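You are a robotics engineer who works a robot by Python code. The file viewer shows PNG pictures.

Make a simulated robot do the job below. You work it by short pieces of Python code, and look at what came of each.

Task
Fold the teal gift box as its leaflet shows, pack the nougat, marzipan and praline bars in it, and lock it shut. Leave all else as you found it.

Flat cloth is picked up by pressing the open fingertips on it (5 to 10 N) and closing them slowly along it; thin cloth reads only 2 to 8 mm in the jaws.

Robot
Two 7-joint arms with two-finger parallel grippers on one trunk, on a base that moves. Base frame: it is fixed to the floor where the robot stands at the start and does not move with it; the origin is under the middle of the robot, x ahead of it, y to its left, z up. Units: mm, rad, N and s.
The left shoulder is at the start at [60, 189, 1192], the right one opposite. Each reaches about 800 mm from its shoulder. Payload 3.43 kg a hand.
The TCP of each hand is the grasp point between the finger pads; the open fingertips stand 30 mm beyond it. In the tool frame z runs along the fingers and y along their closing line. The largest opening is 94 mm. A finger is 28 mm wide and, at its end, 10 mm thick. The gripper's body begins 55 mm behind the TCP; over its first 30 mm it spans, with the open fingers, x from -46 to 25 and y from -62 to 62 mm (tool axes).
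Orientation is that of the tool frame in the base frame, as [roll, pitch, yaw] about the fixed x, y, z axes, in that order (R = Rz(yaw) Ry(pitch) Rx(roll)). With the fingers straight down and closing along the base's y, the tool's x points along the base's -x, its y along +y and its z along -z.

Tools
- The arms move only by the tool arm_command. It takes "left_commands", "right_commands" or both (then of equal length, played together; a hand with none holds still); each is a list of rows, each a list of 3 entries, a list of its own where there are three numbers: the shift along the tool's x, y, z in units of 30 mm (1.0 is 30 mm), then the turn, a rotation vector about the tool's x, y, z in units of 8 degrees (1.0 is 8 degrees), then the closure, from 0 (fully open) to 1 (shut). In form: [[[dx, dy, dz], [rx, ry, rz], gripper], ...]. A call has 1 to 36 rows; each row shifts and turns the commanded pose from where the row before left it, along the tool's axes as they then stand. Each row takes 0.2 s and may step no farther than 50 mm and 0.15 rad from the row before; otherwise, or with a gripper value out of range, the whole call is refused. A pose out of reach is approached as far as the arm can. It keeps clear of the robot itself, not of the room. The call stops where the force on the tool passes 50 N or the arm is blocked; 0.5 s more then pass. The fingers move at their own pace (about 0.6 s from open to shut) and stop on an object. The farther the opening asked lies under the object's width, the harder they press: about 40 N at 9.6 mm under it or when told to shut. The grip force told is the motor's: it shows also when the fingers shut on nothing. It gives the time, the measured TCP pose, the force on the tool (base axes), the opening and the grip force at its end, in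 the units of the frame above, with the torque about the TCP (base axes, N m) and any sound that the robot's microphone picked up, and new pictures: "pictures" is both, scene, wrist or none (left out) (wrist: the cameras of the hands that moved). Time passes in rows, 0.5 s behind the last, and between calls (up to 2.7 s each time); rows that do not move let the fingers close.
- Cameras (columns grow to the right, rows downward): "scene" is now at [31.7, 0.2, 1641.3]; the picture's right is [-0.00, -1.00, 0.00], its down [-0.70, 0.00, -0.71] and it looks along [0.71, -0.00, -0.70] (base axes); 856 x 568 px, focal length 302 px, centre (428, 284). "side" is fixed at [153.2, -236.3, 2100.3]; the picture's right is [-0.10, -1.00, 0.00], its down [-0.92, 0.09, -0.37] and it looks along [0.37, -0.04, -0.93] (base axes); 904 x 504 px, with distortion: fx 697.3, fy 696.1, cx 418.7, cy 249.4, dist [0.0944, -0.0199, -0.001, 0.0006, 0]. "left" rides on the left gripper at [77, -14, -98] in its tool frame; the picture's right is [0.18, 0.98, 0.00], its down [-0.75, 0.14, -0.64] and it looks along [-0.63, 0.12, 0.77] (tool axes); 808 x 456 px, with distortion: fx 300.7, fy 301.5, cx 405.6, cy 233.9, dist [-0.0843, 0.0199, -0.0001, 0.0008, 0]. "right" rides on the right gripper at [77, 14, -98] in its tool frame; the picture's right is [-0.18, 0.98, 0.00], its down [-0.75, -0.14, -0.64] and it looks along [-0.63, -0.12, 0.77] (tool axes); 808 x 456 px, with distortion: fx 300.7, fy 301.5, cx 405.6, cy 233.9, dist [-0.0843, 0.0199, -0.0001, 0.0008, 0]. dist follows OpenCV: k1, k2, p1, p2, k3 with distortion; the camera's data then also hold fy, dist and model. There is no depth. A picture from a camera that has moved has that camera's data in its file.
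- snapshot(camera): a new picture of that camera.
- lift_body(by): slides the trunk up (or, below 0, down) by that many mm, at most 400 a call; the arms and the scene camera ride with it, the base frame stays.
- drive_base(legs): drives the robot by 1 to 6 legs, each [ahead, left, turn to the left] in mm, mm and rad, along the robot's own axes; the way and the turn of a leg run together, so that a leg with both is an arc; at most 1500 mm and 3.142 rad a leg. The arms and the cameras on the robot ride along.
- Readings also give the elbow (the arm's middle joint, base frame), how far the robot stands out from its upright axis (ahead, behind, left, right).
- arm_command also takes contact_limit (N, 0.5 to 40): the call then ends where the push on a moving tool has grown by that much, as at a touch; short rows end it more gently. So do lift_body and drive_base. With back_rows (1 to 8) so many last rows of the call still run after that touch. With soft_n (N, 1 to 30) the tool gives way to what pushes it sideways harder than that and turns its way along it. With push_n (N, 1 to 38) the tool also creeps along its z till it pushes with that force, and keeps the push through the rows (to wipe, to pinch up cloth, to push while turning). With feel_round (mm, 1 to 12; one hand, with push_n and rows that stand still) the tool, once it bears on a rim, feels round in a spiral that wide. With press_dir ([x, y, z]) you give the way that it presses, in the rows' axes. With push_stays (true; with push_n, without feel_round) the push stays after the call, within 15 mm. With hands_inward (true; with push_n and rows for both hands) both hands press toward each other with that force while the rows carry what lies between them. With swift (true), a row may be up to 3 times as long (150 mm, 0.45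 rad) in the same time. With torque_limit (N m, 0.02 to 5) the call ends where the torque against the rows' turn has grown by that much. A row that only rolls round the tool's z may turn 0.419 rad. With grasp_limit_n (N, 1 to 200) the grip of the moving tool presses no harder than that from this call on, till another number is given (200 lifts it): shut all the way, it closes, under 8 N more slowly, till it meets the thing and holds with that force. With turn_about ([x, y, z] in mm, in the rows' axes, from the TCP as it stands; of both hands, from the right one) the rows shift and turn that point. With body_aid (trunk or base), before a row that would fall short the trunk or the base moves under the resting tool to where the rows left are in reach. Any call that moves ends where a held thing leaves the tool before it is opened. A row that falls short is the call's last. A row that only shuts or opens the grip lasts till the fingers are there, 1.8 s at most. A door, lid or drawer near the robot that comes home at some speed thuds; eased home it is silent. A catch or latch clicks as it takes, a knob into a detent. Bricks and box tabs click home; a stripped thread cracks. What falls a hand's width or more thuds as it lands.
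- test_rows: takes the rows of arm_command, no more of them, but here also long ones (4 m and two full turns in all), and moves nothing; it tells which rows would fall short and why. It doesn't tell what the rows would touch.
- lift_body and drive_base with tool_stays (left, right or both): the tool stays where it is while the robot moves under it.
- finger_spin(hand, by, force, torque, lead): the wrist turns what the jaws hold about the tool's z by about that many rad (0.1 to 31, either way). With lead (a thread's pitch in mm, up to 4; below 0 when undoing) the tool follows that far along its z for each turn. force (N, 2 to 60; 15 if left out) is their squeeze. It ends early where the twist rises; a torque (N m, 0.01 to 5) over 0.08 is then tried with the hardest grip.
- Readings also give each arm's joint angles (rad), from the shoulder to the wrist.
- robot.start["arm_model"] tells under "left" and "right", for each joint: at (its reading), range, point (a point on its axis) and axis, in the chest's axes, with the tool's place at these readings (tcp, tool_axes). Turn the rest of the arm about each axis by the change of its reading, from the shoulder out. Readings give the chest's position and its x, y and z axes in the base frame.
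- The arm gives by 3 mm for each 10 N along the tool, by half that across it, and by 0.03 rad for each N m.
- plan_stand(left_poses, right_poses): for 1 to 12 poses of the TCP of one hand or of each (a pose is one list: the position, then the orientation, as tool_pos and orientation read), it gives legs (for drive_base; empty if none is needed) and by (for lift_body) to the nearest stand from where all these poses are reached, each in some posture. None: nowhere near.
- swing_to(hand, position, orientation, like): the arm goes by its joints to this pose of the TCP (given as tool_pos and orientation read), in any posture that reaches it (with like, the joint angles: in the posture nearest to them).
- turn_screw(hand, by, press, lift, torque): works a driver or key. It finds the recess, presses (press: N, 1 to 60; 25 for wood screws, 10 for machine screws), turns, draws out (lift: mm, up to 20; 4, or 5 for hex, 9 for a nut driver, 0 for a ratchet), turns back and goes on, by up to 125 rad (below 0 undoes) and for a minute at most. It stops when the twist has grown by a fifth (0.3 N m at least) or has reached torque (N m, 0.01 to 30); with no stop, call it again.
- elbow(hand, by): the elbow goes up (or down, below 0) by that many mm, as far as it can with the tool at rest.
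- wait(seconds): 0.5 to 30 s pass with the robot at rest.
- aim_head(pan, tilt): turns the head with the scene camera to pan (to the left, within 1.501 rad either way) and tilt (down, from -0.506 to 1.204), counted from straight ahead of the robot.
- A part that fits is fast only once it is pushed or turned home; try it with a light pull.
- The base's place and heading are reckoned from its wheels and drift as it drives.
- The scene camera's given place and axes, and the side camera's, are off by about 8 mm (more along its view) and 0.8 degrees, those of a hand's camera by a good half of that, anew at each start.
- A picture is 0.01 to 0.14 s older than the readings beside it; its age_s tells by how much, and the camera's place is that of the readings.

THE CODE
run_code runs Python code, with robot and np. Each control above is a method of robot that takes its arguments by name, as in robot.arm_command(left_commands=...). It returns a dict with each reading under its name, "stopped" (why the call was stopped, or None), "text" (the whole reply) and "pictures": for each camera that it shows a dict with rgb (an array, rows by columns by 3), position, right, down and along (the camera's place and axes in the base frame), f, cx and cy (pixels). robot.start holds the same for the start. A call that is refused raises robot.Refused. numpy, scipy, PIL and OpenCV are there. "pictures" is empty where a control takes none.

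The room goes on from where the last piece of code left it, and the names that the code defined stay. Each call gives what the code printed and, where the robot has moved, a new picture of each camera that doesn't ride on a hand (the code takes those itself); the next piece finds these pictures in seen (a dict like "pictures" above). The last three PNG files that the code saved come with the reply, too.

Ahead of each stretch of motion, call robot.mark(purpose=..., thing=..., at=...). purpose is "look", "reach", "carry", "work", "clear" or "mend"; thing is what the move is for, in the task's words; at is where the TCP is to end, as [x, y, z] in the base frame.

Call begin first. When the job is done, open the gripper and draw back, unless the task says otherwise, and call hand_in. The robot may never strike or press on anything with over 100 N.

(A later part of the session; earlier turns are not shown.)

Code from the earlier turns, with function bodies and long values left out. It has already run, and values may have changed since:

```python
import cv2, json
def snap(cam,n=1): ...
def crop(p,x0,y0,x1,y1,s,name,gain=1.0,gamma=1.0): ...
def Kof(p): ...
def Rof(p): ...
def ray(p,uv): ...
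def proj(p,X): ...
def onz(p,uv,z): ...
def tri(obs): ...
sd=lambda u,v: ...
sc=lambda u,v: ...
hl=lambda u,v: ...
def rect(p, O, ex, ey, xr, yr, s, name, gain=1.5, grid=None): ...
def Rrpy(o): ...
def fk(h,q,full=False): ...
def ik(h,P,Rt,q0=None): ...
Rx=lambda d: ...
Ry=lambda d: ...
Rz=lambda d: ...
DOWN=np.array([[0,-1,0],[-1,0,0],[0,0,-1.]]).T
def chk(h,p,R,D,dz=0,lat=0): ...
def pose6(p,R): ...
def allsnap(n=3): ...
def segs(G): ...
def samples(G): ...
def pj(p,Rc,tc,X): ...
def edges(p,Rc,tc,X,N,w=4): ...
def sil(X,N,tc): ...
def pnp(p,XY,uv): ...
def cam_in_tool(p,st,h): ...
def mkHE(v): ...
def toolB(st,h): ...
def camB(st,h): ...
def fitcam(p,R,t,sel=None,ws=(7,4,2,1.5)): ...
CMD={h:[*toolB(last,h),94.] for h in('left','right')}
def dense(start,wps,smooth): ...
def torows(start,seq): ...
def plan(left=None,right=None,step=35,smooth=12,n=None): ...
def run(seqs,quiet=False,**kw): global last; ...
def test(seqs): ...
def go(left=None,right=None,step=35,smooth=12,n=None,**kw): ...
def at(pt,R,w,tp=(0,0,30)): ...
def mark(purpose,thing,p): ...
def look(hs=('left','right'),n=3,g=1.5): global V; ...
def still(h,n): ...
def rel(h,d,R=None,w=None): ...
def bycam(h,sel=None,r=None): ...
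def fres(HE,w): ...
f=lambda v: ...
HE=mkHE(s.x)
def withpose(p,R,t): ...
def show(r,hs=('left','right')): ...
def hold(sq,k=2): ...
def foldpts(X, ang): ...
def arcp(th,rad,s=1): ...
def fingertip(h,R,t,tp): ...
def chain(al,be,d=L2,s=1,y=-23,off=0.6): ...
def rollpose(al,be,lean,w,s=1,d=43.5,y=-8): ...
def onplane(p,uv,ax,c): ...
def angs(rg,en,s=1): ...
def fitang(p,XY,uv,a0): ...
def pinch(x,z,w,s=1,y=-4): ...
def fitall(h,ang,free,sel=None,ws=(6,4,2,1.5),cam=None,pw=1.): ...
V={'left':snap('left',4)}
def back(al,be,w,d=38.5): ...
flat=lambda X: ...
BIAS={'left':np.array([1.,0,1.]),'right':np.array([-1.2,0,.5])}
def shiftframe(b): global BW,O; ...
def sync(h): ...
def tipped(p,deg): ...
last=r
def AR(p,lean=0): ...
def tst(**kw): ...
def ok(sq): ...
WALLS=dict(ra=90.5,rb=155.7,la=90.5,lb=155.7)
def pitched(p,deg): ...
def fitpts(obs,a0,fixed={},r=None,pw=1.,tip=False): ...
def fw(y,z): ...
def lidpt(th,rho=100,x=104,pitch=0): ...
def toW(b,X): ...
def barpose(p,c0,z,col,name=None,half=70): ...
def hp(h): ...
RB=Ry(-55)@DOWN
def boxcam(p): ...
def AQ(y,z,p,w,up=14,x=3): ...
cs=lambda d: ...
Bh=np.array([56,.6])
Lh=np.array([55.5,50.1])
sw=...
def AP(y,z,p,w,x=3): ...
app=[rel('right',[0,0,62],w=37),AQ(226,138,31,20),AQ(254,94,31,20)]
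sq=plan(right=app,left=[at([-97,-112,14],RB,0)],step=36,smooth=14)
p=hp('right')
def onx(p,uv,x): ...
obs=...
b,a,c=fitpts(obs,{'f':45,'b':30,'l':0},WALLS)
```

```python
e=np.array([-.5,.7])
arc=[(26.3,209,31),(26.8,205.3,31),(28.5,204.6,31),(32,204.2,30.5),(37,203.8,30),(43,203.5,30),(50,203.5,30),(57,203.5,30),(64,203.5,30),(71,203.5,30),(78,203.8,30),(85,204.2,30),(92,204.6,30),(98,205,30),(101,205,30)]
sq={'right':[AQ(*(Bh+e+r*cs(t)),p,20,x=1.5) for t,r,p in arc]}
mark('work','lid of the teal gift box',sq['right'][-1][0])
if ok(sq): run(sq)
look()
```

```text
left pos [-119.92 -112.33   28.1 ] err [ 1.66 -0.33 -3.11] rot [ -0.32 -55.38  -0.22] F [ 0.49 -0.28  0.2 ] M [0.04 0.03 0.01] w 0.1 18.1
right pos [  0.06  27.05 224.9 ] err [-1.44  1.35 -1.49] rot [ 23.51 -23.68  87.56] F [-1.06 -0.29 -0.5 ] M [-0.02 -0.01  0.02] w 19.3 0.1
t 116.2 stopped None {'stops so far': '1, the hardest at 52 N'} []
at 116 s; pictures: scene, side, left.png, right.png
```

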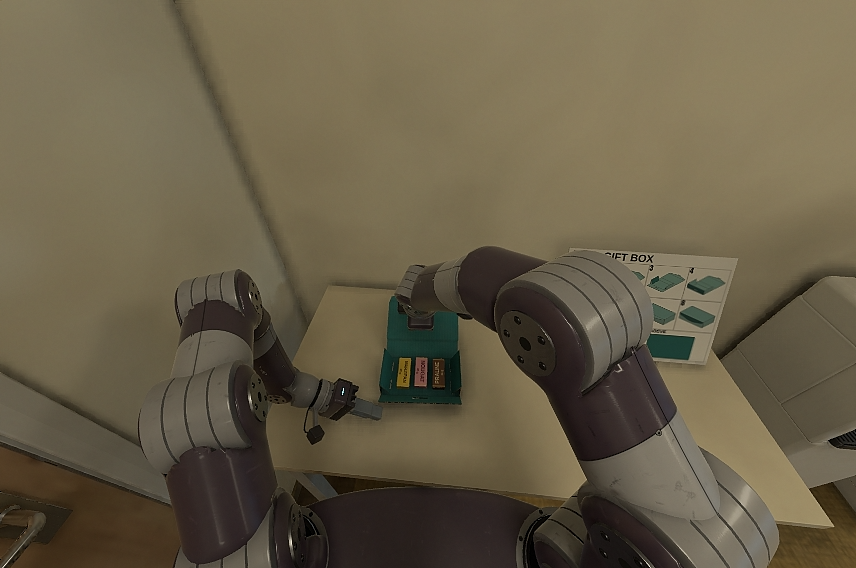

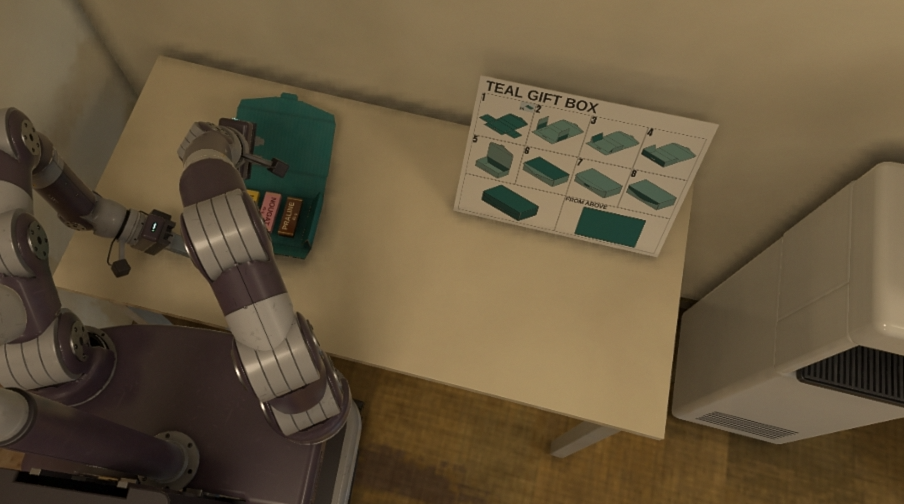

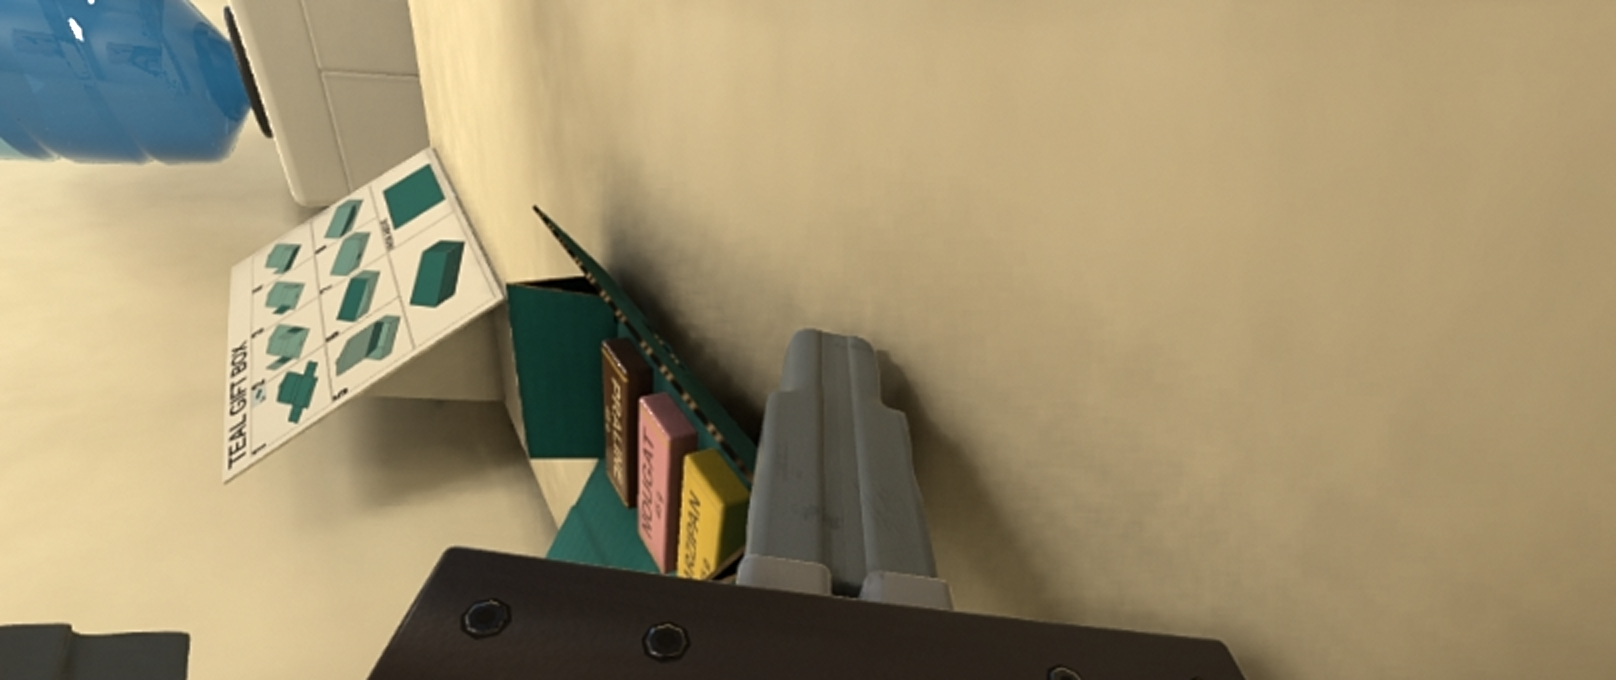

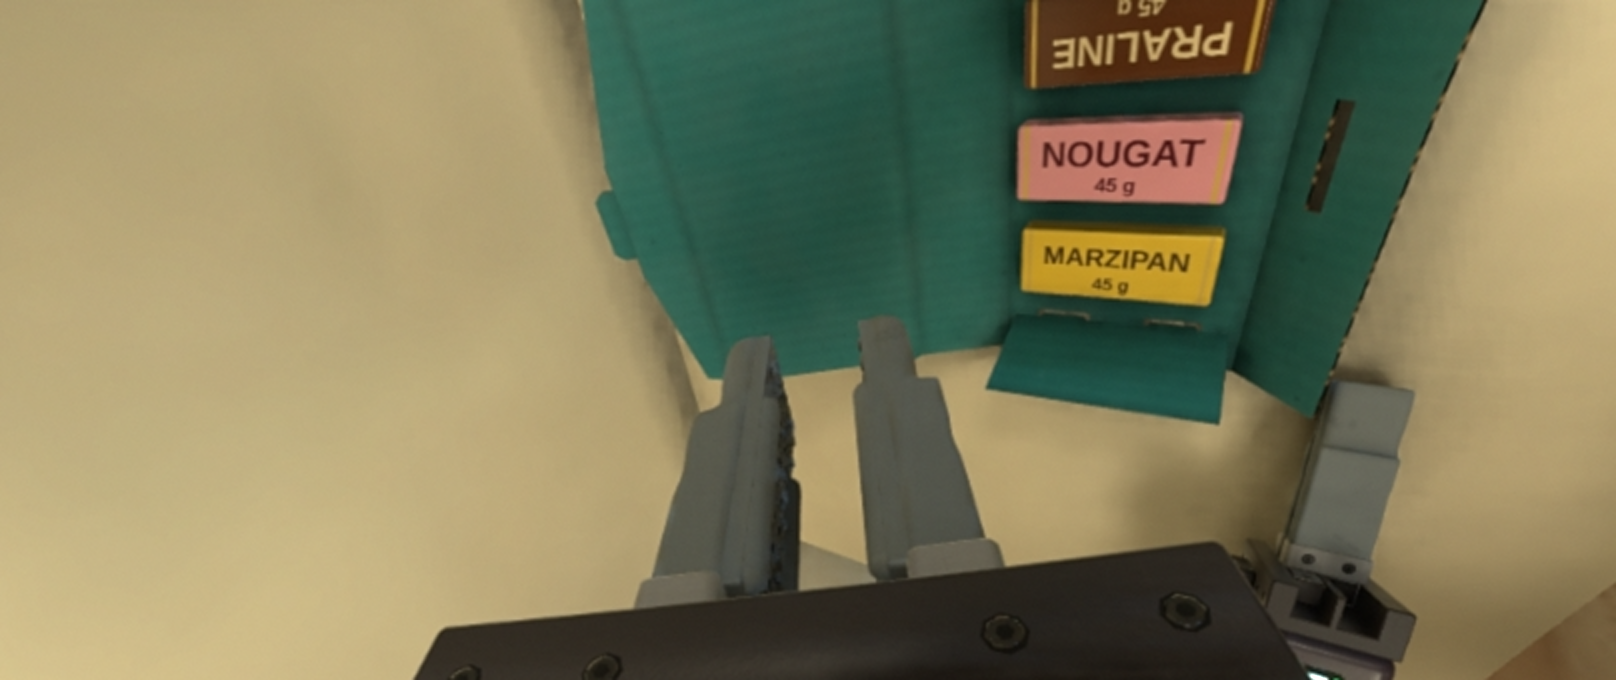

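```python
obs={'right':[((-102,-103),(1313,417)),((-102,-56),(1231,369)),((-149.5,-54.1),(1219,424)),((-149.5,54.1),(986,388)),((-199.4,51.1),(1014,316)),((18,251.5),(612,190)),((-18,251.5),(637,259)),((-97.5,234.5),(707,377))],'left':[((102,-103),(533,205)),((149.5,-54.1),(506,284)),((149.5,54.1),(528,458))]}
b,a,c=fitpts(obs,{'f':45,'b':30,'l':0},WALLS)
print(foldpts([[0,264,.6],[0,251,.6]],a))
def AH(y,z,p,lam,w=20,s=18,x=18): return at([x,y,z],Rx(p)@Ry(lam)@Rz(90)@DOWN,w,(-14,w/2+10,30-s))
for lam in (35,45,55):
  for p in (20,27,34):
    print(lam,p,tst(right=[AH(225,130,p,lam,x=55),AH(236,86,p,lam),AH(*(Bh+199*cs(45)),p+3,lam),AH(*(Bh+199*cs(70)),32,lam),AH(*(Bh+199*cs(100)),31,30)]))
```

```text
blank x,y,yaw,z,pitch,roll [ 0.09 -2.3   0.13 -0.    0.    0.  ] {'f': 42.7, 'b': 27.5, 'l': -1.0} res [ 0.6  0.5 -0.7  0.2  0.2 -0.2 -1.1  0.5  0.5 -1.1 -0.   0.5 -0.2 -0.5  0.6  0.2 -0.4  0.1 -0.2 -0.2  0.5 -0. ]
right tcp in blank [  0.97  29.6  225.  ]
left tcp in blank [-120.8  -110.13   27.63]
[[  0.   241.79  94.11]
 [  0.   230.15  88.32]]
35 20 (14, 'every row is in reach')
35 27 (14, 'every row is in reach')
35 34 (14, 'every row is in reach')
45 20 (14, 'right hand would fall short: row 6 (row 6: joint 6 at its end (1 is at the shoulder); short by 10.0 mm and 0.035 rad; another posture of the arm reaches the last pose; with body_aid the robot looks for a place from which the rows are in reach)')
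45 27 (14, 'every row is in reach')
45 34 (14, 'every row is in reach')
55 20 (15, 'right hand would fall short: row 6, 7, 8, 9, 10, 11 (row 6: joint 6 at its end (1 is at the shoulder); short by 8.0 mm and 0.035 rad; another posture of the arm reaches the last pose; with body_aid the robot looks for a place from which the rows are in reach)')
55 27 (15, 'right hand would fall short: row 7, 8, 9, 10 (row 7: joint 6 at its end (1 is at the shoulder); short by 31.0 mm and 0.105 rad; another posture of the arm reaches the last pose; with body_aid the robot looks for a place from which the rows are in reach)')
55 34 (15, 'right hand would fall short: row 7, 8, 9 (row 7: joint 6 at its end (1 is at the shoulder); short by 20.0 mm and 0.07 rad; another posture of the arm reaches the last pose; with body_aid the robot looks for a place from which the rows are in reach)')
at 116 s; pictures: scene, side
```

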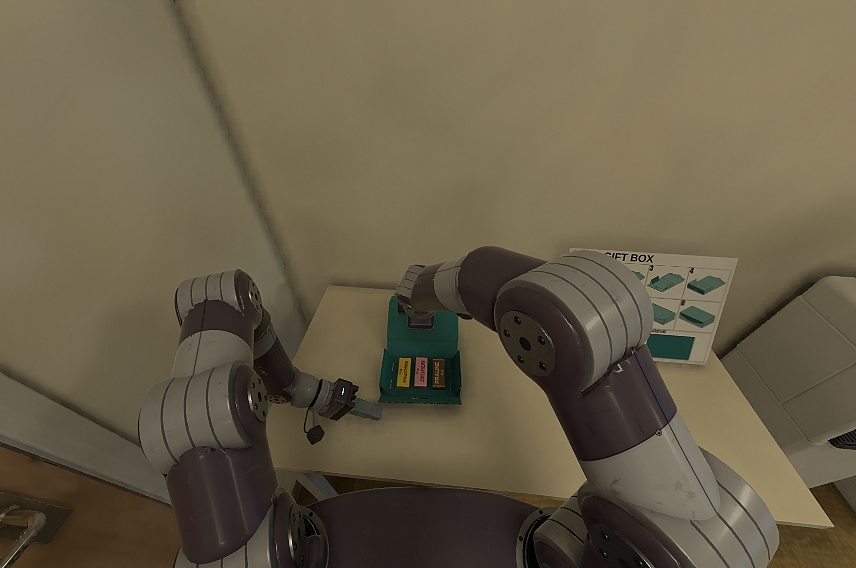

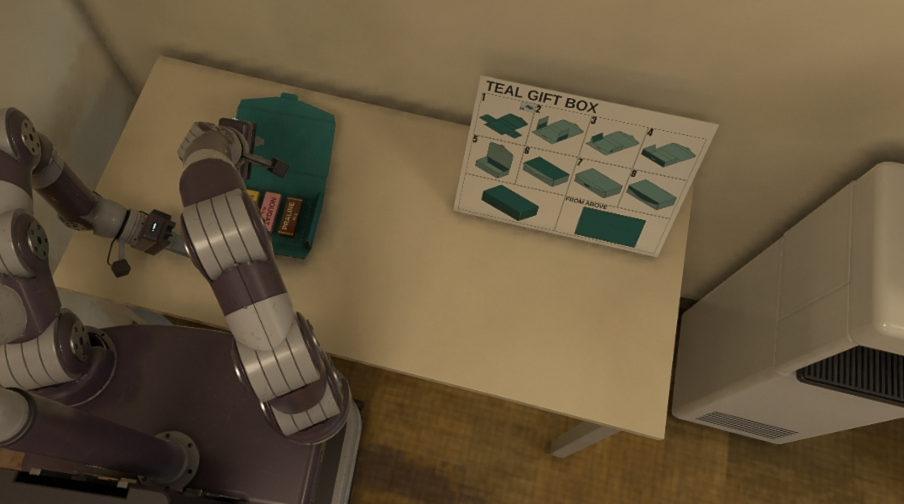

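```python
shiftframe(b)
from matplotlib.path import Path as MP
```

```text
Traceback (most recent call last):
  File "code92", line 2, in <module>
    from matplotlib.path import Path as MP
ModuleNotFoundError: No module named 'matplotlib'
at 116 s; pictures: none, as the robot has not moved
```

```python
half=[(104,107),(104,219),(97.5,234.5),(30,251),(18,251),(18,258.5),(13.5,264)]
poly=np.array(half+[(-x,y) for x,y in half[::-1]],np.float32)
G=[(x,y) for x in np.arange(-40,105,1.) for y in np.arange(190,264.1,1.) if cv2.pointPolygonTest(poly,(float(x),float(y)),False)>=0]
G=np.c_[np.array(G),np.zeros(len(G))]
def hit(pose,phi,dy=0):
    X=foldpts(G,{'b':min(phi,91),'l':max(phi-91,0)})+[0,dy,0];T=(X-pose[0])@pose[1];w=pose[2];ay=abs(T[:,1])-w/2
    m=(abs(T[:,0])<14)&(ay>0)&(((ay<10)&(T[:,2]<30)&(T[:,2]>0))|((ay<15+(2-T[:,2])*.07)&(T[:,2]<2)&(T[:,2]>-56)))
    m|=(T[:,0]>-46)&(T[:,0]<25)&(abs(T[:,1])<52)&(T[:,2]<-55)&(T[:,2]>-130)
    return m,T
def simsweep(seq,dy=0,phi0=26.7,sub=4):
    phi=phi0;out=[]
    for i in range(1,len(seq)):
        d=dense(seq[i-1],[seq[i]],0)
        for k in range(1,sub+1):
            ps=d['f'](k/sub)
            if phi>phi0+.5: phi+=3
            while hit(ps,phi,dy)[0].any(): phi+=.25
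            while phi>phi0 and not hit(ps,phi-.25,dy)[0].any(): phi-=.25
        m,T=hit(ps,phi-.25,dy);out.append((i,round(phi,1),np.round(G[m,:2].mean(0)) if m.any() else None,np.round(T[m].mean(0)) if m.any() else None))
    return out
def HB(t,r,p,lam,w=20,x=18,s=16): return AH(*(Bh+r*cs(t)),p,lam,w,s,x)
def HL(t,r,p,lam,w=20,x=18,s=16): return AH(*(Lh+r*cs(t)),p,lam,w,s,x)
h0=HB(25,202,27,42)
sw1=[HB(26.5,200,27,42),HB(29,199.5,27,42),HB(33,199.5,28,42),HB(38,199.5,29,42),HB(44,199.5,30,42),HB(51,199,31,42),HB(58,199,31,41),HB(65,198.5,31,39),HB(72,198,31,36),HB(79,198,31,32),HB(86,198,31,28),HB(93,198,31,24),HB(99,198,31,20),HB(102,198,31,18)]
for dy in (0,-4):
    print(dy)
    for o in simsweep([h0]+sw1,dy): print(o)
```

```text
0
(1, 26.7, array([ 18., 258.]), array([-13.,  19.,  15.]))
(2, 33.2, array([ 30., 251.]), array([-14.,  25.,  -3.]))
(3, 33.2, array([ 18., 257.]), array([-14.,  18.,  14.]))
(4, 38.2, array([ 18., 257.]), array([-14.,  18.,  14.]))
(5, 44.2, array([ 18., 257.]), array([-14.,  18.,  14.]))
(6, 51.2, array([ 18., 256.]), array([-14.,  19.,  14.]))
(7, 58.2, array([ 18., 256.]), array([-14.,  19.,  14.]))
(8, 65.2, array([ 18., 254.]), array([-14.,  20.,  14.]))
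(9, 72.2, array([ 32., 250.]), array([-1., 22.,  8.]))
(10, 79.2, array([ 18., 254.]), array([-14.,  19.,  14.]))
(11, 86.2, array([ 18., 254.]), array([-14.,  20.,  15.]))
(12, 94.0, array([ 18., 254.]), array([-14.,  20.,  14.]))
(13, 102.0, array([ 18., 254.]), array([-14.,  20.,  15.]))
(14, 106.0, array([ 18., 254.]), array([-14.,  20.,  15.]))
-4
(1, 26.7, None, None)
(2, 28.4, array([ 17., 259.]), array([-14.,  20.,  16.]))
(3, 32.5, array([ 17., 259.]), array([-14.,  20.,  16.]))
(4, 37.2, array([ 17., 259.]), array([-14.,  19.,  16.]))
(5, 43.2, array([ 17., 259.]), array([-14.,  19.,  16.]))
(6, 50.5, array([ 18., 258.]), array([-14.,  19.,  14.]))
(7, 57.2, array([ 18., 258.]), array([-14.,  19.,  14.]))
(8, 64.2, array([ 18., 256.]), array([-14.,  19.,  14.]))
(9, 71.2, array([ 18., 255.]), array([-14.,  20.,  14.]))
(10, 78.2, array([ 18., 255.]), array([-14.,  20.,  14.]))
(11, 85.2, array([ 18., 254.]), array([-14.,  20.,  14.]))
(12, 92.5, array([ 18., 254.]), array([-14.,  20.,  14.]))
(13, 100.5, array([ 18., 254.]), array([-14.,  20.,  14.]))
(14, 104.5, array([ 18., 254.]), array([-14.,  20.,  15.]))
at 116 s; pictures: none, as the robot has not moved
```

```python
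h0=HB(24.7,204,27,42,s=14)
pre=(h0[0]-h0[1][:,2]*44+np.array([-8,0,0]),h0[1],20)
sq=plan(right=[pre,h0],step=32,smooth=8)
d=dense(CMD['right'],sq['right'],0);print('hits',[k for k in range(201) if hit(d['f'](k/200),28,1.5)[0].any()])
mark('mend','lid of the teal gift box',h0[0])
if ok(sq): run(sq)
look()
```

```text
hits []
left pos [-119.94 -109.77   28.2 ] err [ 1.97 -0.35 -3.01] rot [ -0.38 -55.38  -0.34] F [-0.36 -0.2  -0.2 ] M [ 0.   -0.01  0.02] w 0.1 18.7
right pos [ 38.58 259.34  97.4 ] err [-0.53  1.33  0.23] rot [53.82 12.19 93.53] F [ 0.48 -0.6   0.  ] M [0.02 0.03 0.  ] w 19.3 0.1
t 118.9 stopped None {'stops so far': '1, the hardest at 52 N'} []
at 119 s; pictures: scene, side, left.png, right.png
```

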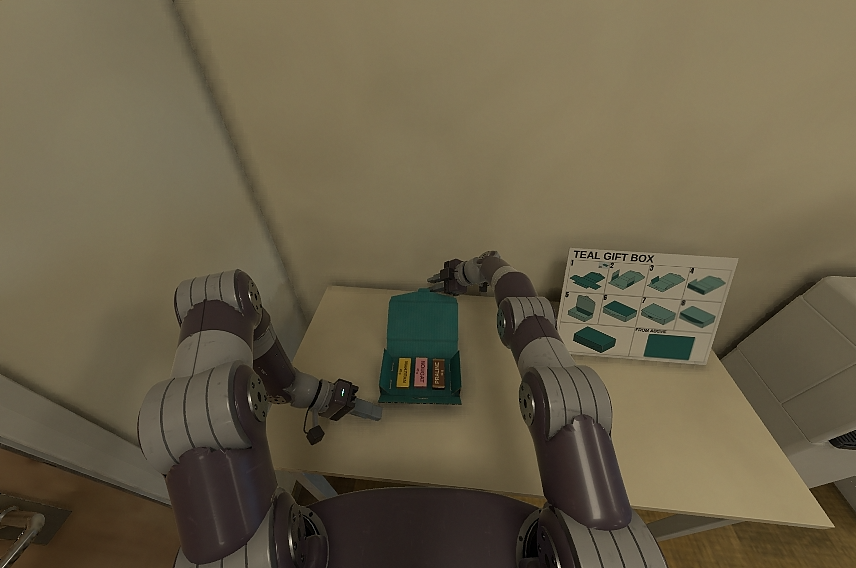

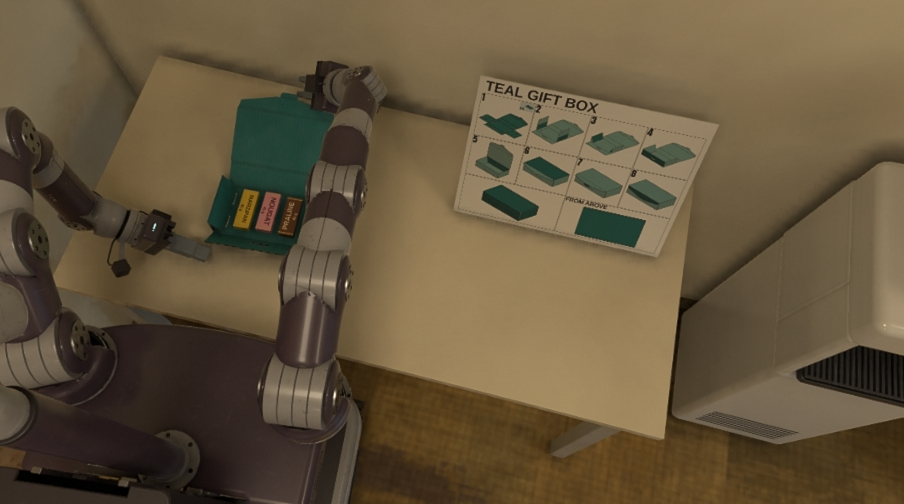

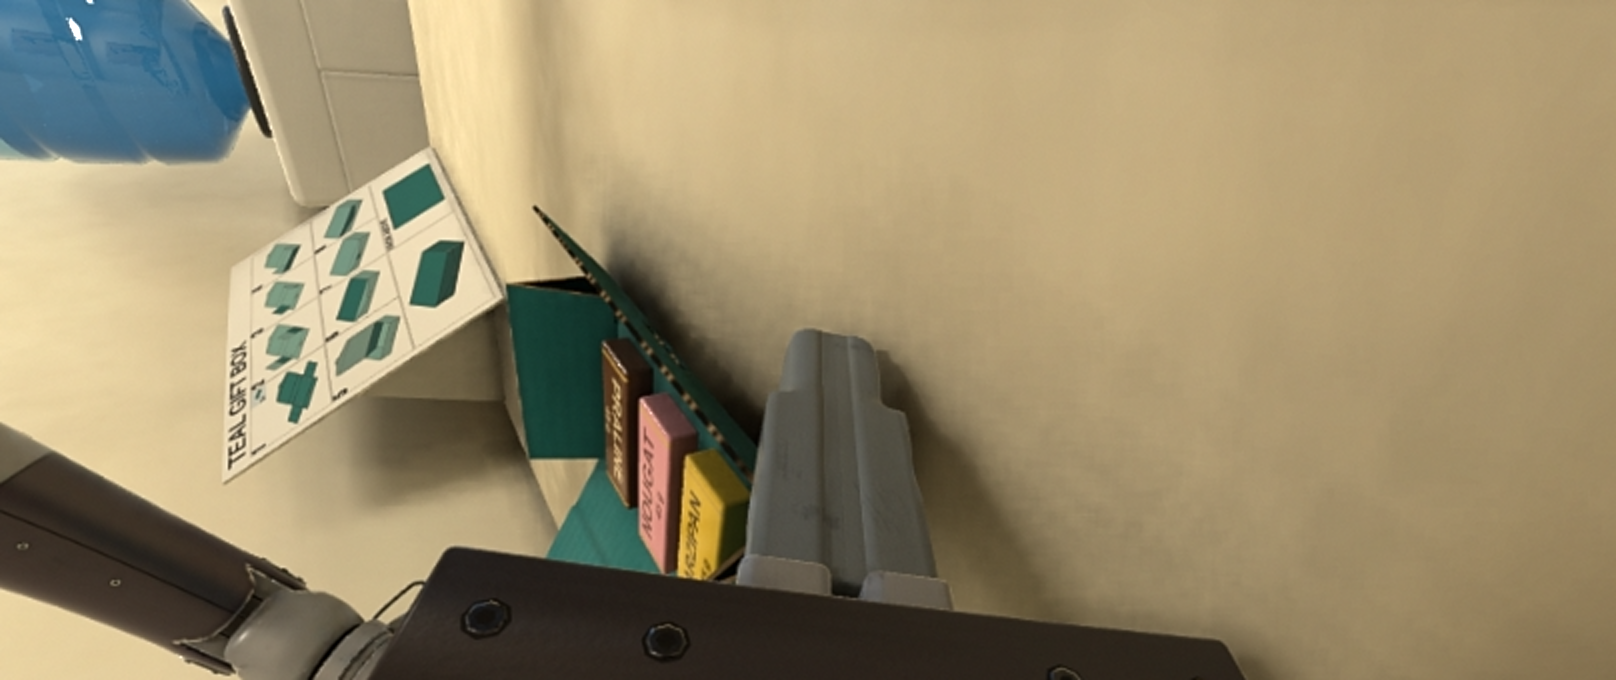

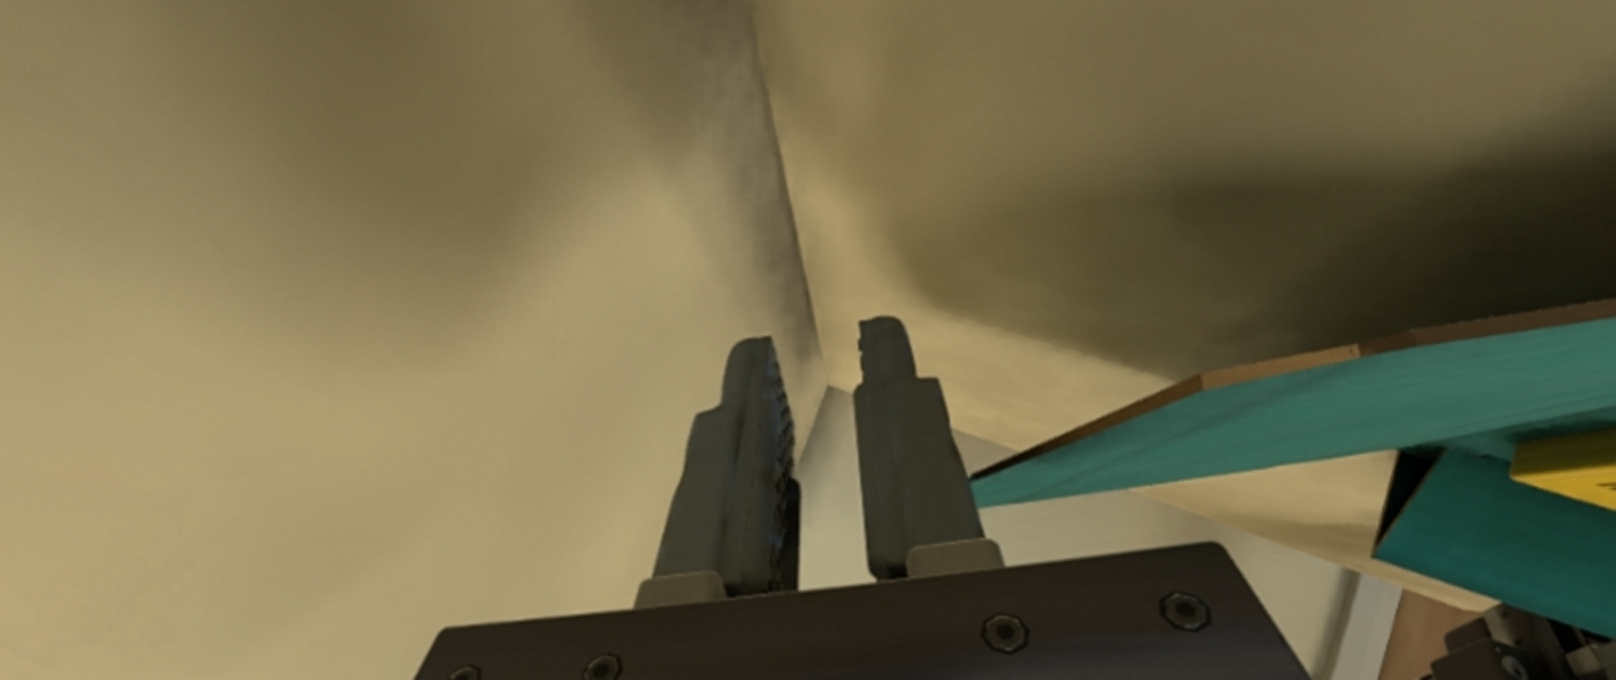

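```python
obs={'right':[((97.5,234.5),(1201,381)),((104,219),(1358,351)),((-149.5,54.1),(1373,556)),((-102,56),(1397,451))],'left':[((102,-103),(533,205)),((149.5,-54.1),(506,284)),((149.5,54.1),(528,458))]}
b,a,c=fitpts(obs,{'f':45,'b':30,'l':0},WALLS)
Rt=c['right'][0]@HE['right'][0].T;pt=fingertip('right',*c['right'],(0,0,0))
print('tab pts in tool',(foldpts([[18,251,0],[18,258,0],[13.5,264,0],[30,251,0]],a)-pt)@Rt)
print(pt-CMD['right'][0],foldpts([[18,251,0]],a))
```

```text
blank x,y,yaw,z,pitch,roll [-9.57 -5.99  0.08 -0.    0.   -0.  ] {'f': 44.9, 'b': 27.6, 'l': -2.0} res [-0.8  0.1  0.6 -0.1  0.2  0.1 -0.5  0.1 -0.7 -0.7  0.2 -1.   0.9  1.7]
right tcp in blank [ 50.21 266.97  98.57]
left tcp in blank [-111.91 -105.19   27.09]
tab pts in tool [[-26.87  37.87  17.66]
 [-26.8   30.87  17.86]
 [-30.08  24.93  21.04]
 [-17.97  37.73   9.62]]
[11.1   8.96  1.39] [[ 18.   231.35  85.84]]
at 119 s; pictures: none, as the robot has not moved
```

```python
OUT=[[(102,-56),(102,-103),(-102,-103),(-102,-56),(102,-56),(102,56),(102,105.5),(104,107),(104,219),(97.5,234.5),(30,251),(18,251),(18,258.5),(13.5,264),(-13.5,264),(-18,258.5),(-18,251),(-30,251),(-97.5,234.5),(-104,219),(-104,107),(-102,105.5),(-102,56),(-102,-56)],
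[(-102,56),(102,56)],[(-104,220),(104,220)],[(-19.5,-70.1),(19.5,-70.1),(19.5,-77.1),(-19.5,-77.1),(-19.5,-70.1)]]+[[(s*102,-54.1),(s*149.5,-54.1),(s*199.4,-51.1),(s*199.4,51.1),(s*149.5,54.1),(s*102,54.1)] for s in(1,-1)]+[[(s*149.5,-54.1),(s*149.5,54.1)] for s in (1,-1)]
from PIL import Image
def overlay(h,a,cam=None,name=None,box=(0,0,808,340),s=2,g=1.5):
    if cam is None: R,t=camB(last,h);cam=(R,t-BIAS[h])
    im=cv2.resize(np.clip(np.array(V[h]['rgb'],float)[box[1]:box[3],box[0]:box[2]]*g,0,255).astype(np.uint8),None,fx=s,fy=s,interpolation=cv2.INTER_CUBIC)
    for L in OUT:
        L=np.array(L,float);X=np.concatenate([np.linspace(L[i],L[i+1],30) for i in range(len(L)-1)]);P=foldpts(np.c_[X,np.full(len(X),.6)],a)
        okz=((P-cam[1])@cam[0]);okz=(okz[:,2]>5)&(np.hypot(okz[:,0],okz[:,1])<2*okz[:,2]);u=(pj(V[h],*cam,P)+.5-box[:2])*s-.5
        for i in range(len(u)-1):
            if okz[i] and okz[i+1]: cv2.line(im,tuple(np.round(u[i]*16).astype(int).tolist()),tuple(np.round(u[i+1]*16).astype(int).tolist()),(255,40,40),1,cv2.LINE_AA,4)
    Image.fromarray(im).save(name or h+'_ov.png')
overlay('right',dict(WALLS,f=43,b=27.5,l=-1))
```

```text
at 119 s; pictures: right_ov.png
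```

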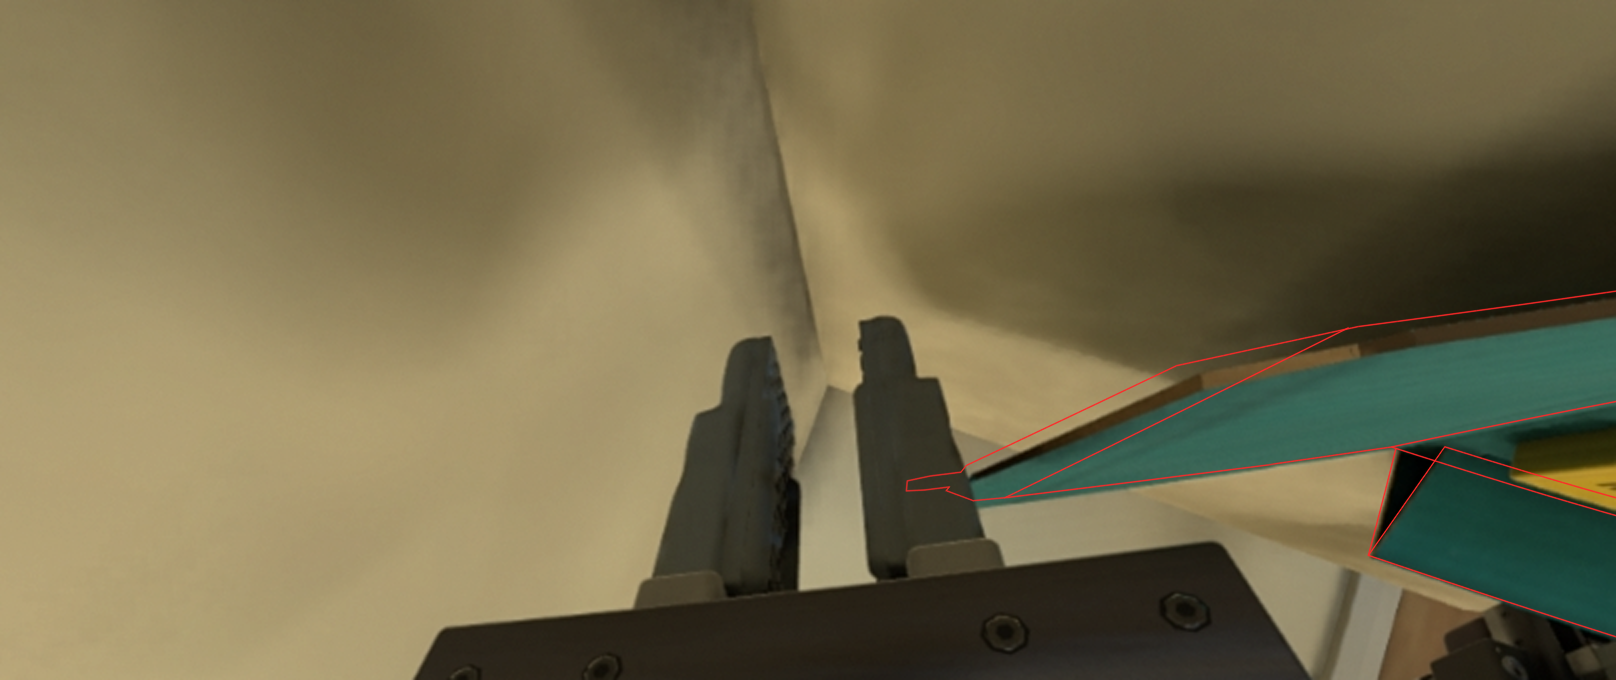

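```python
sw1=[HB(25.8,199,27,42,s=15),HB(28,197.5,27,42),HB(32,197.5,28,42),HB(37,197.5,29,42),HB(43,197.5,30,42),HB(50,197.3,31,42),HB(57,197,31,41),HB(64,197,31,39),HB(68,197,31,37)]
sq={'right':sw1}
mark('work','lid of the teal gift box',sq['right'][-1][0])
if ok(sq): run(sq)
look()
```

```text
left pos [-119.85 -109.33   28.  ] err [ 2.06  0.09 -3.21] rot [ -0.38 -55.38  -0.34] F [ 1.4   1.32 -0.2 ] M [0.03 0.02 0.05] w 0.1 18.5
right pos [ 39.15 146.13 196.5 ] err [1.55 0.61 0.58] rot [53.08  4.7  94.13] F [1.09 0.92 0.8 ] M [-0.02  0.    0.01] w 18.8 0.1
t 121.2 stopped None {'stops so far': '1, the hardest at 52 N'} []
at 121 s; pictures: scene, side, left.png, right.png
```

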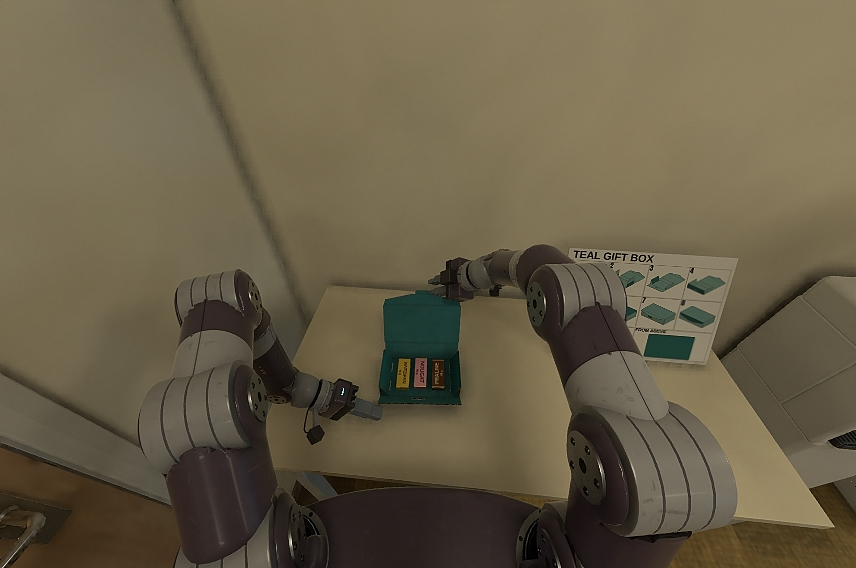

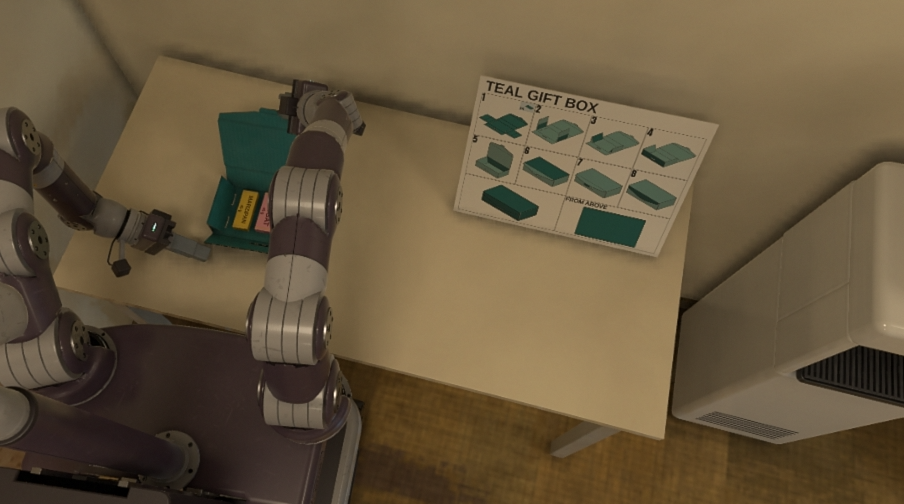

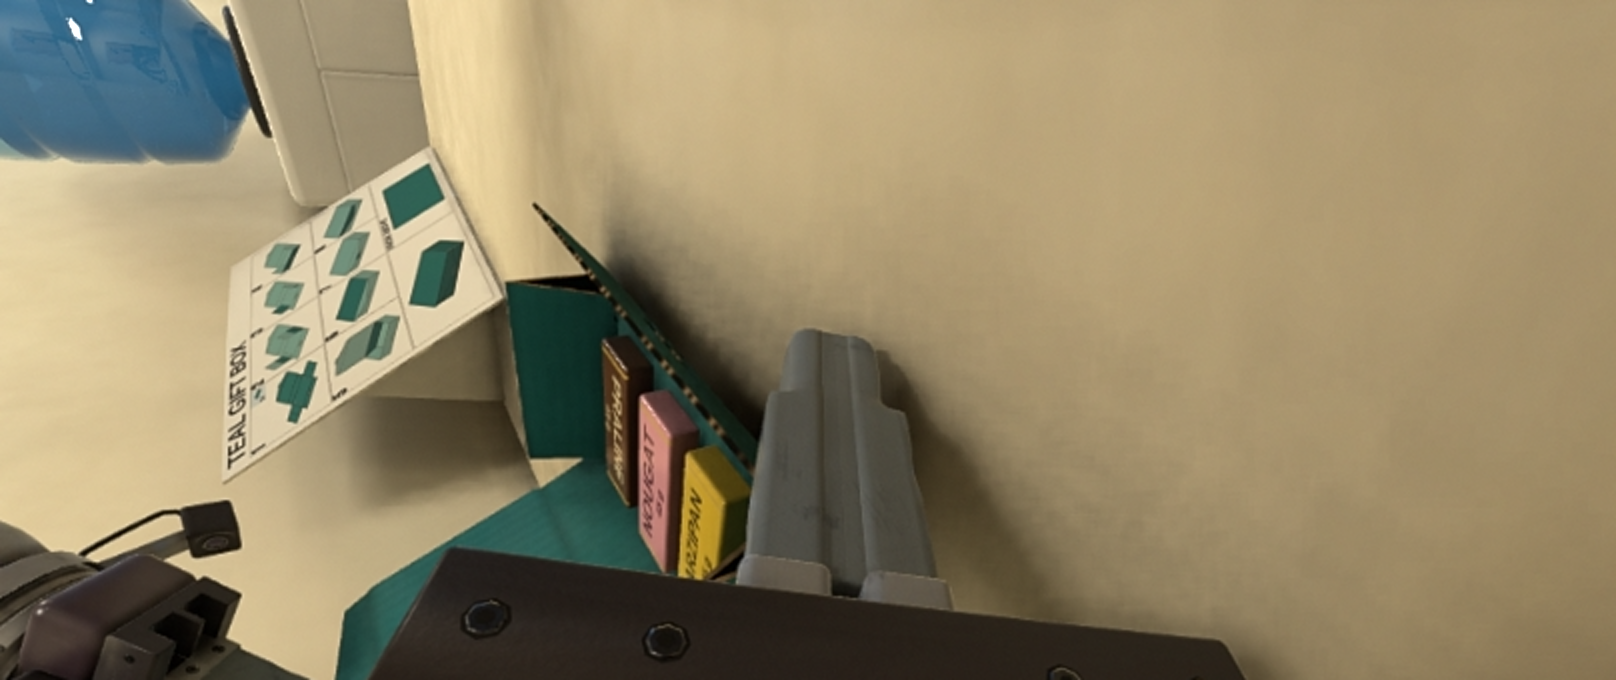

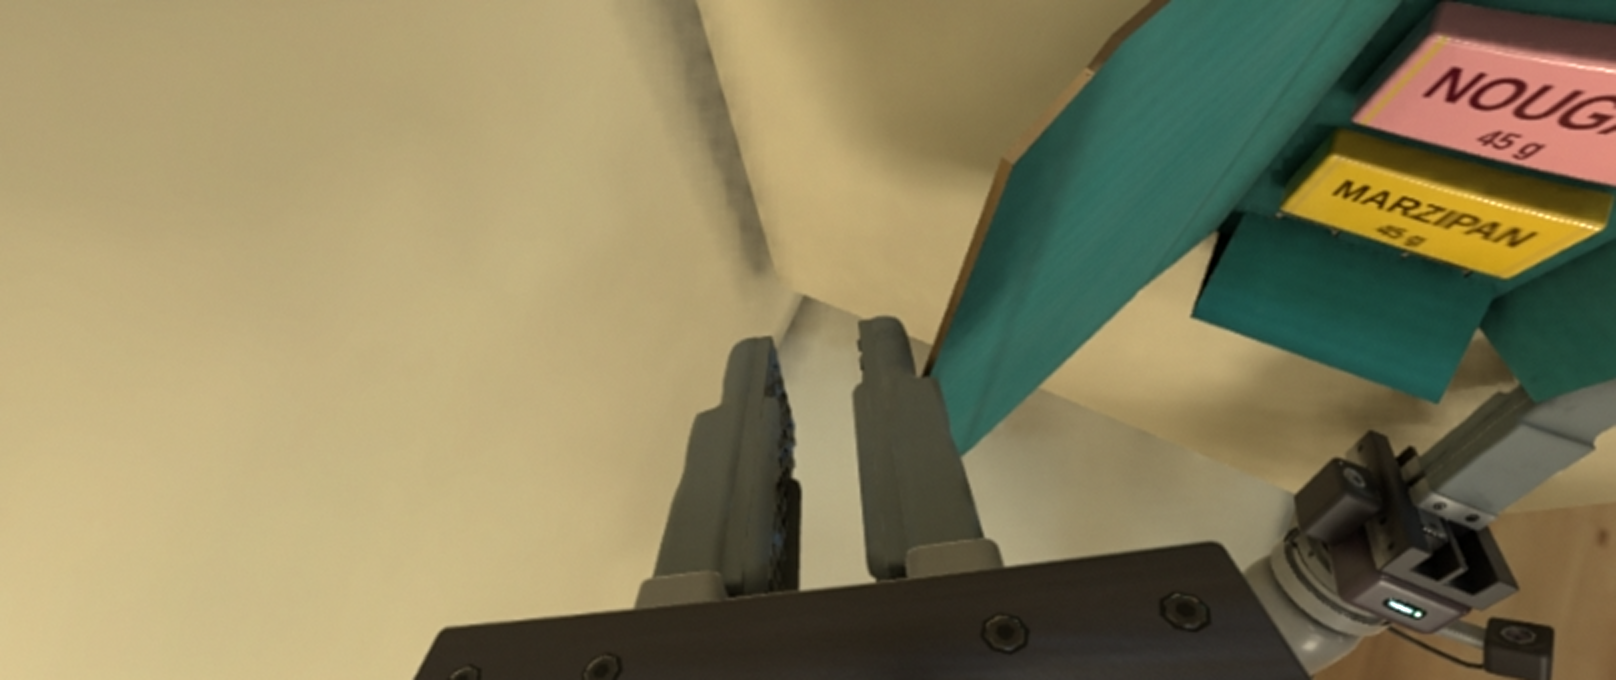

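```python
obs={'right':[((97.5,233.5),(1006,163)),((104,219),(1089,73)),((-149.5,54.1),(1191,317)),((-149.5,-54.1),(1439,403)),((-104,107),(1141,290))],'left':[((102,-103),(532,202)),((149.5,-54.1),(506,282)),((149.5,54.1),(528,457)),((104,107),(538,488)),((97.5,233.5),(344,611))]}
b,a,c=fitpts(obs,{'f':45,'b':60,'l':0,'fl':0},WALLS)
sw2=[HB(73,197,31,35),HB(80,196.5,31,32),HB(87,196.5,31,28),HB(94,196.5,31,24),HB(101,196.5,31,20),HL(113,147.5,31,15,23,17),HL(122,147.5,31,10,27,14),]
def TL(t,r,p,w,x,lam=0): return at([x,*(Lh+r*cs(t))],Rx(p)@Ry(lam)@Rz(90)@DOWN,w,(0,w/2+10,30))
sw2+=[TL(131,132,29,32,22,5),TL(140,134,25,37,15,1),TL(149,136,20,42,8),TL(155,138,16,46,3)]
for o in simsweep([tuple(CMD['right'])]+sw2,0,phi0=66): print(o)
print(ok({'right':sw2}))
```

```text
blank x,y,yaw,z,pitch,roll [-6.48 -2.75  0.42 -0.   -0.    0.  ] {'f': 44.0, 'b': 60.8, 'l': 5.7, 'fl': -3.3} res [-1.2  1.8  1.1 -1.5  1.3 -0.7 -0.1 -0.6 -1.9  1.7 -0.3 -0.2 -0.3 -1.   0.2  0.6 -0.5  0.3  1.   0.7]
right tcp in blank [ 48.5  149.36 200.08]
left tcp in blank [-115.96 -105.99   27.05]
(1, 74.0, array([ 42., 248.]), array([ 7., 25.,  2.]))
(2, 80.2, array([ 18., 252.]), array([-14.,  20.,  14.]))
(3, 87.2, array([ 18., 252.]), array([-14.,  20.,  15.]))
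(4, 95.2, array([ 18., 252.]), array([-14.,  20.,  15.]))
(5, 104.8, array([ 18., 253.]), array([-14.,  20.,  14.]))
(6, 113.5, array([ 18., 256.]), array([-14.,  21.,  11.]))
(7, 122.5, array([ 31., 235.]), array([ 6., 23., 29.]))
(8, 131.2, array([ 27., 238.]), array([ 5., 26., 29.]))
(9, 140.2, array([ 24., 239.]), array([ 9., 28., 30.]))
(10, 149.2, array([  8., 241.]), array([-0., 31., 30.]))
(11, 155.2, array([  3., 243.]), array([-0., 33., 30.]))
TEST: right hand would fall short: row 10, 11 (row 10: joint 7 at its end (1 is at the shoulder); short by 19.0 mm and 0.087 rad; another posture of the arm reaches the last pose; with body_aid the robot looks for a place from which the rows are in reach)
False
at 121 s; pictures: scene, side
```

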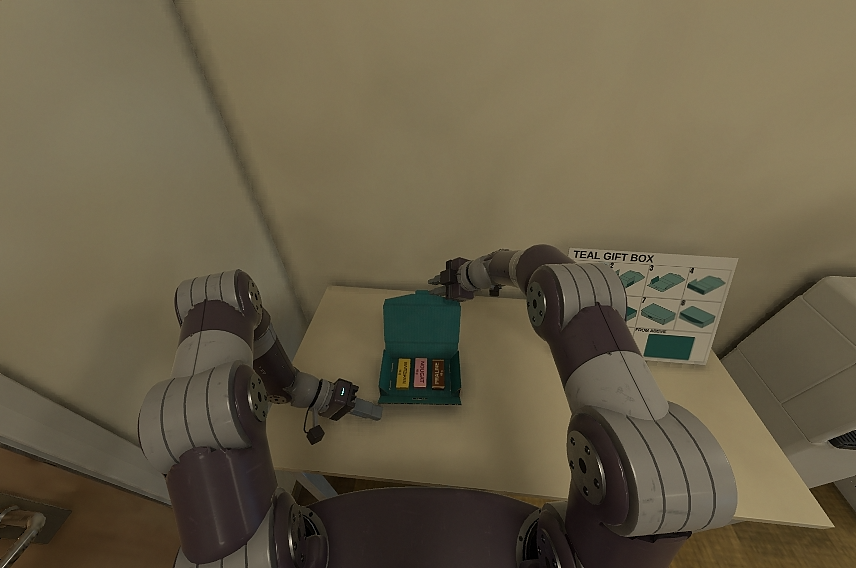

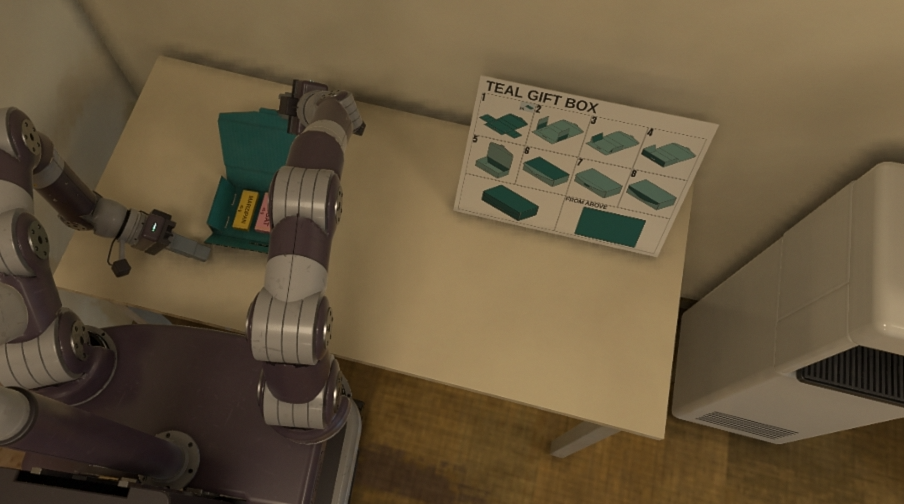

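```python
sw2=[HB(73,197,31,35),HB(80,196,31,32,x=17),HB(87,195,31,28,x=17),HB(94,194,31,24,x=16),HB(101,193.5,31,20,x=16),HL(113,144,32,16,23,15),HL(122,144,33,12,27,12),
TL(131,129,33,32,21,8),TL(140,131,32,37,15,4),TL(149,133,29,42,8,1),TL(156,135,25,46,3),TL(160,136,23,46,2)]
print(ok({'right':sw2}))
for pl in (3,8,12):
    print(pl,tst(right=sw2+[TL(172,150,pl+8,50,3),AP(-46,50.7,pl,50),AP(-46,50.7,30,44),AP(-46,50.7,58,22)]))
print(last['right_joint angles'],last['right_elbow'])
print([(j['range']) for j in robot.start['arm_model']['right']['joints']] if 'joints' in robot.start['arm_model']['right'] else robot.start['arm_model']['right'])
```

```text
True
3 (15, 'right hand would fall short: row 7, 8, 9 (row 7: joint 7 at its end (1 is at the shoulder); short by 5.0 mm and 0.052 rad; the last pose is in reach with the trunk moved by -100.0 mm; with body_aid the robot looks for a place from which the rows are in reach)')
8 (14, 'right hand would fall short: row 8 (row 8: joint 7 at its end (1 is at the shoulder); short by 31.0 mm and 0.122 rad; the last pose is in reach with the trunk moved by -50.0 mm; with body_aid the robot looks for a place from which the rows are in reach)')
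12 (14, 'every row is in reach')
[-0.075, 0.337, 0.852, 1.072, 1.189, 0.649, -2.574] [566.0, -136.0, 1262.3]
{'at': [-0.27768, 0.43406, 0.57369, 2.03348, -0.00087, 0.10001, 0.27838], 'range': [[-2.25147, 2.25147], [-0.31416, 2.70526], [-0.45379, 1.65806], [0.03491, 2.56563], [-2.86234, 2.86234], [-2.00713, 0.95993], [-3.00197, 3.00197]], 'point': [[58.4, -189.0, -99.5], [58.3, -189.0, 0.5], [122.3, -170.8, 144.6], [269.2, -128.9, 200.2], [310.8, -117.0, 117.6], [328.8, -112.0, -65.4], [328.9, -112.0, -135.4]], 'axis': [[0.0014, 0.0002, -1.0], [-0.2741, 0.9617, -0.0002], [-0.2741, 0.9617, -0.0002], [-0.2741, 0.9617, -0.0002], [0.0977, 0.0276, -0.9948], [-0.2749, 0.9615, -0.0003], [0.0017, 0.0002, -1.0]], 'slides': [False, False, False, False, False, False, False], 'tcp': [329.1, -111.9, -270.4], 'tool_axes': [[-1.0, 0.0, -0.0017], [0.0, 1.0, 0.0002], [0.0017, 0.0002, -1.0]]}
at 121 s; pictures: scene, side
```

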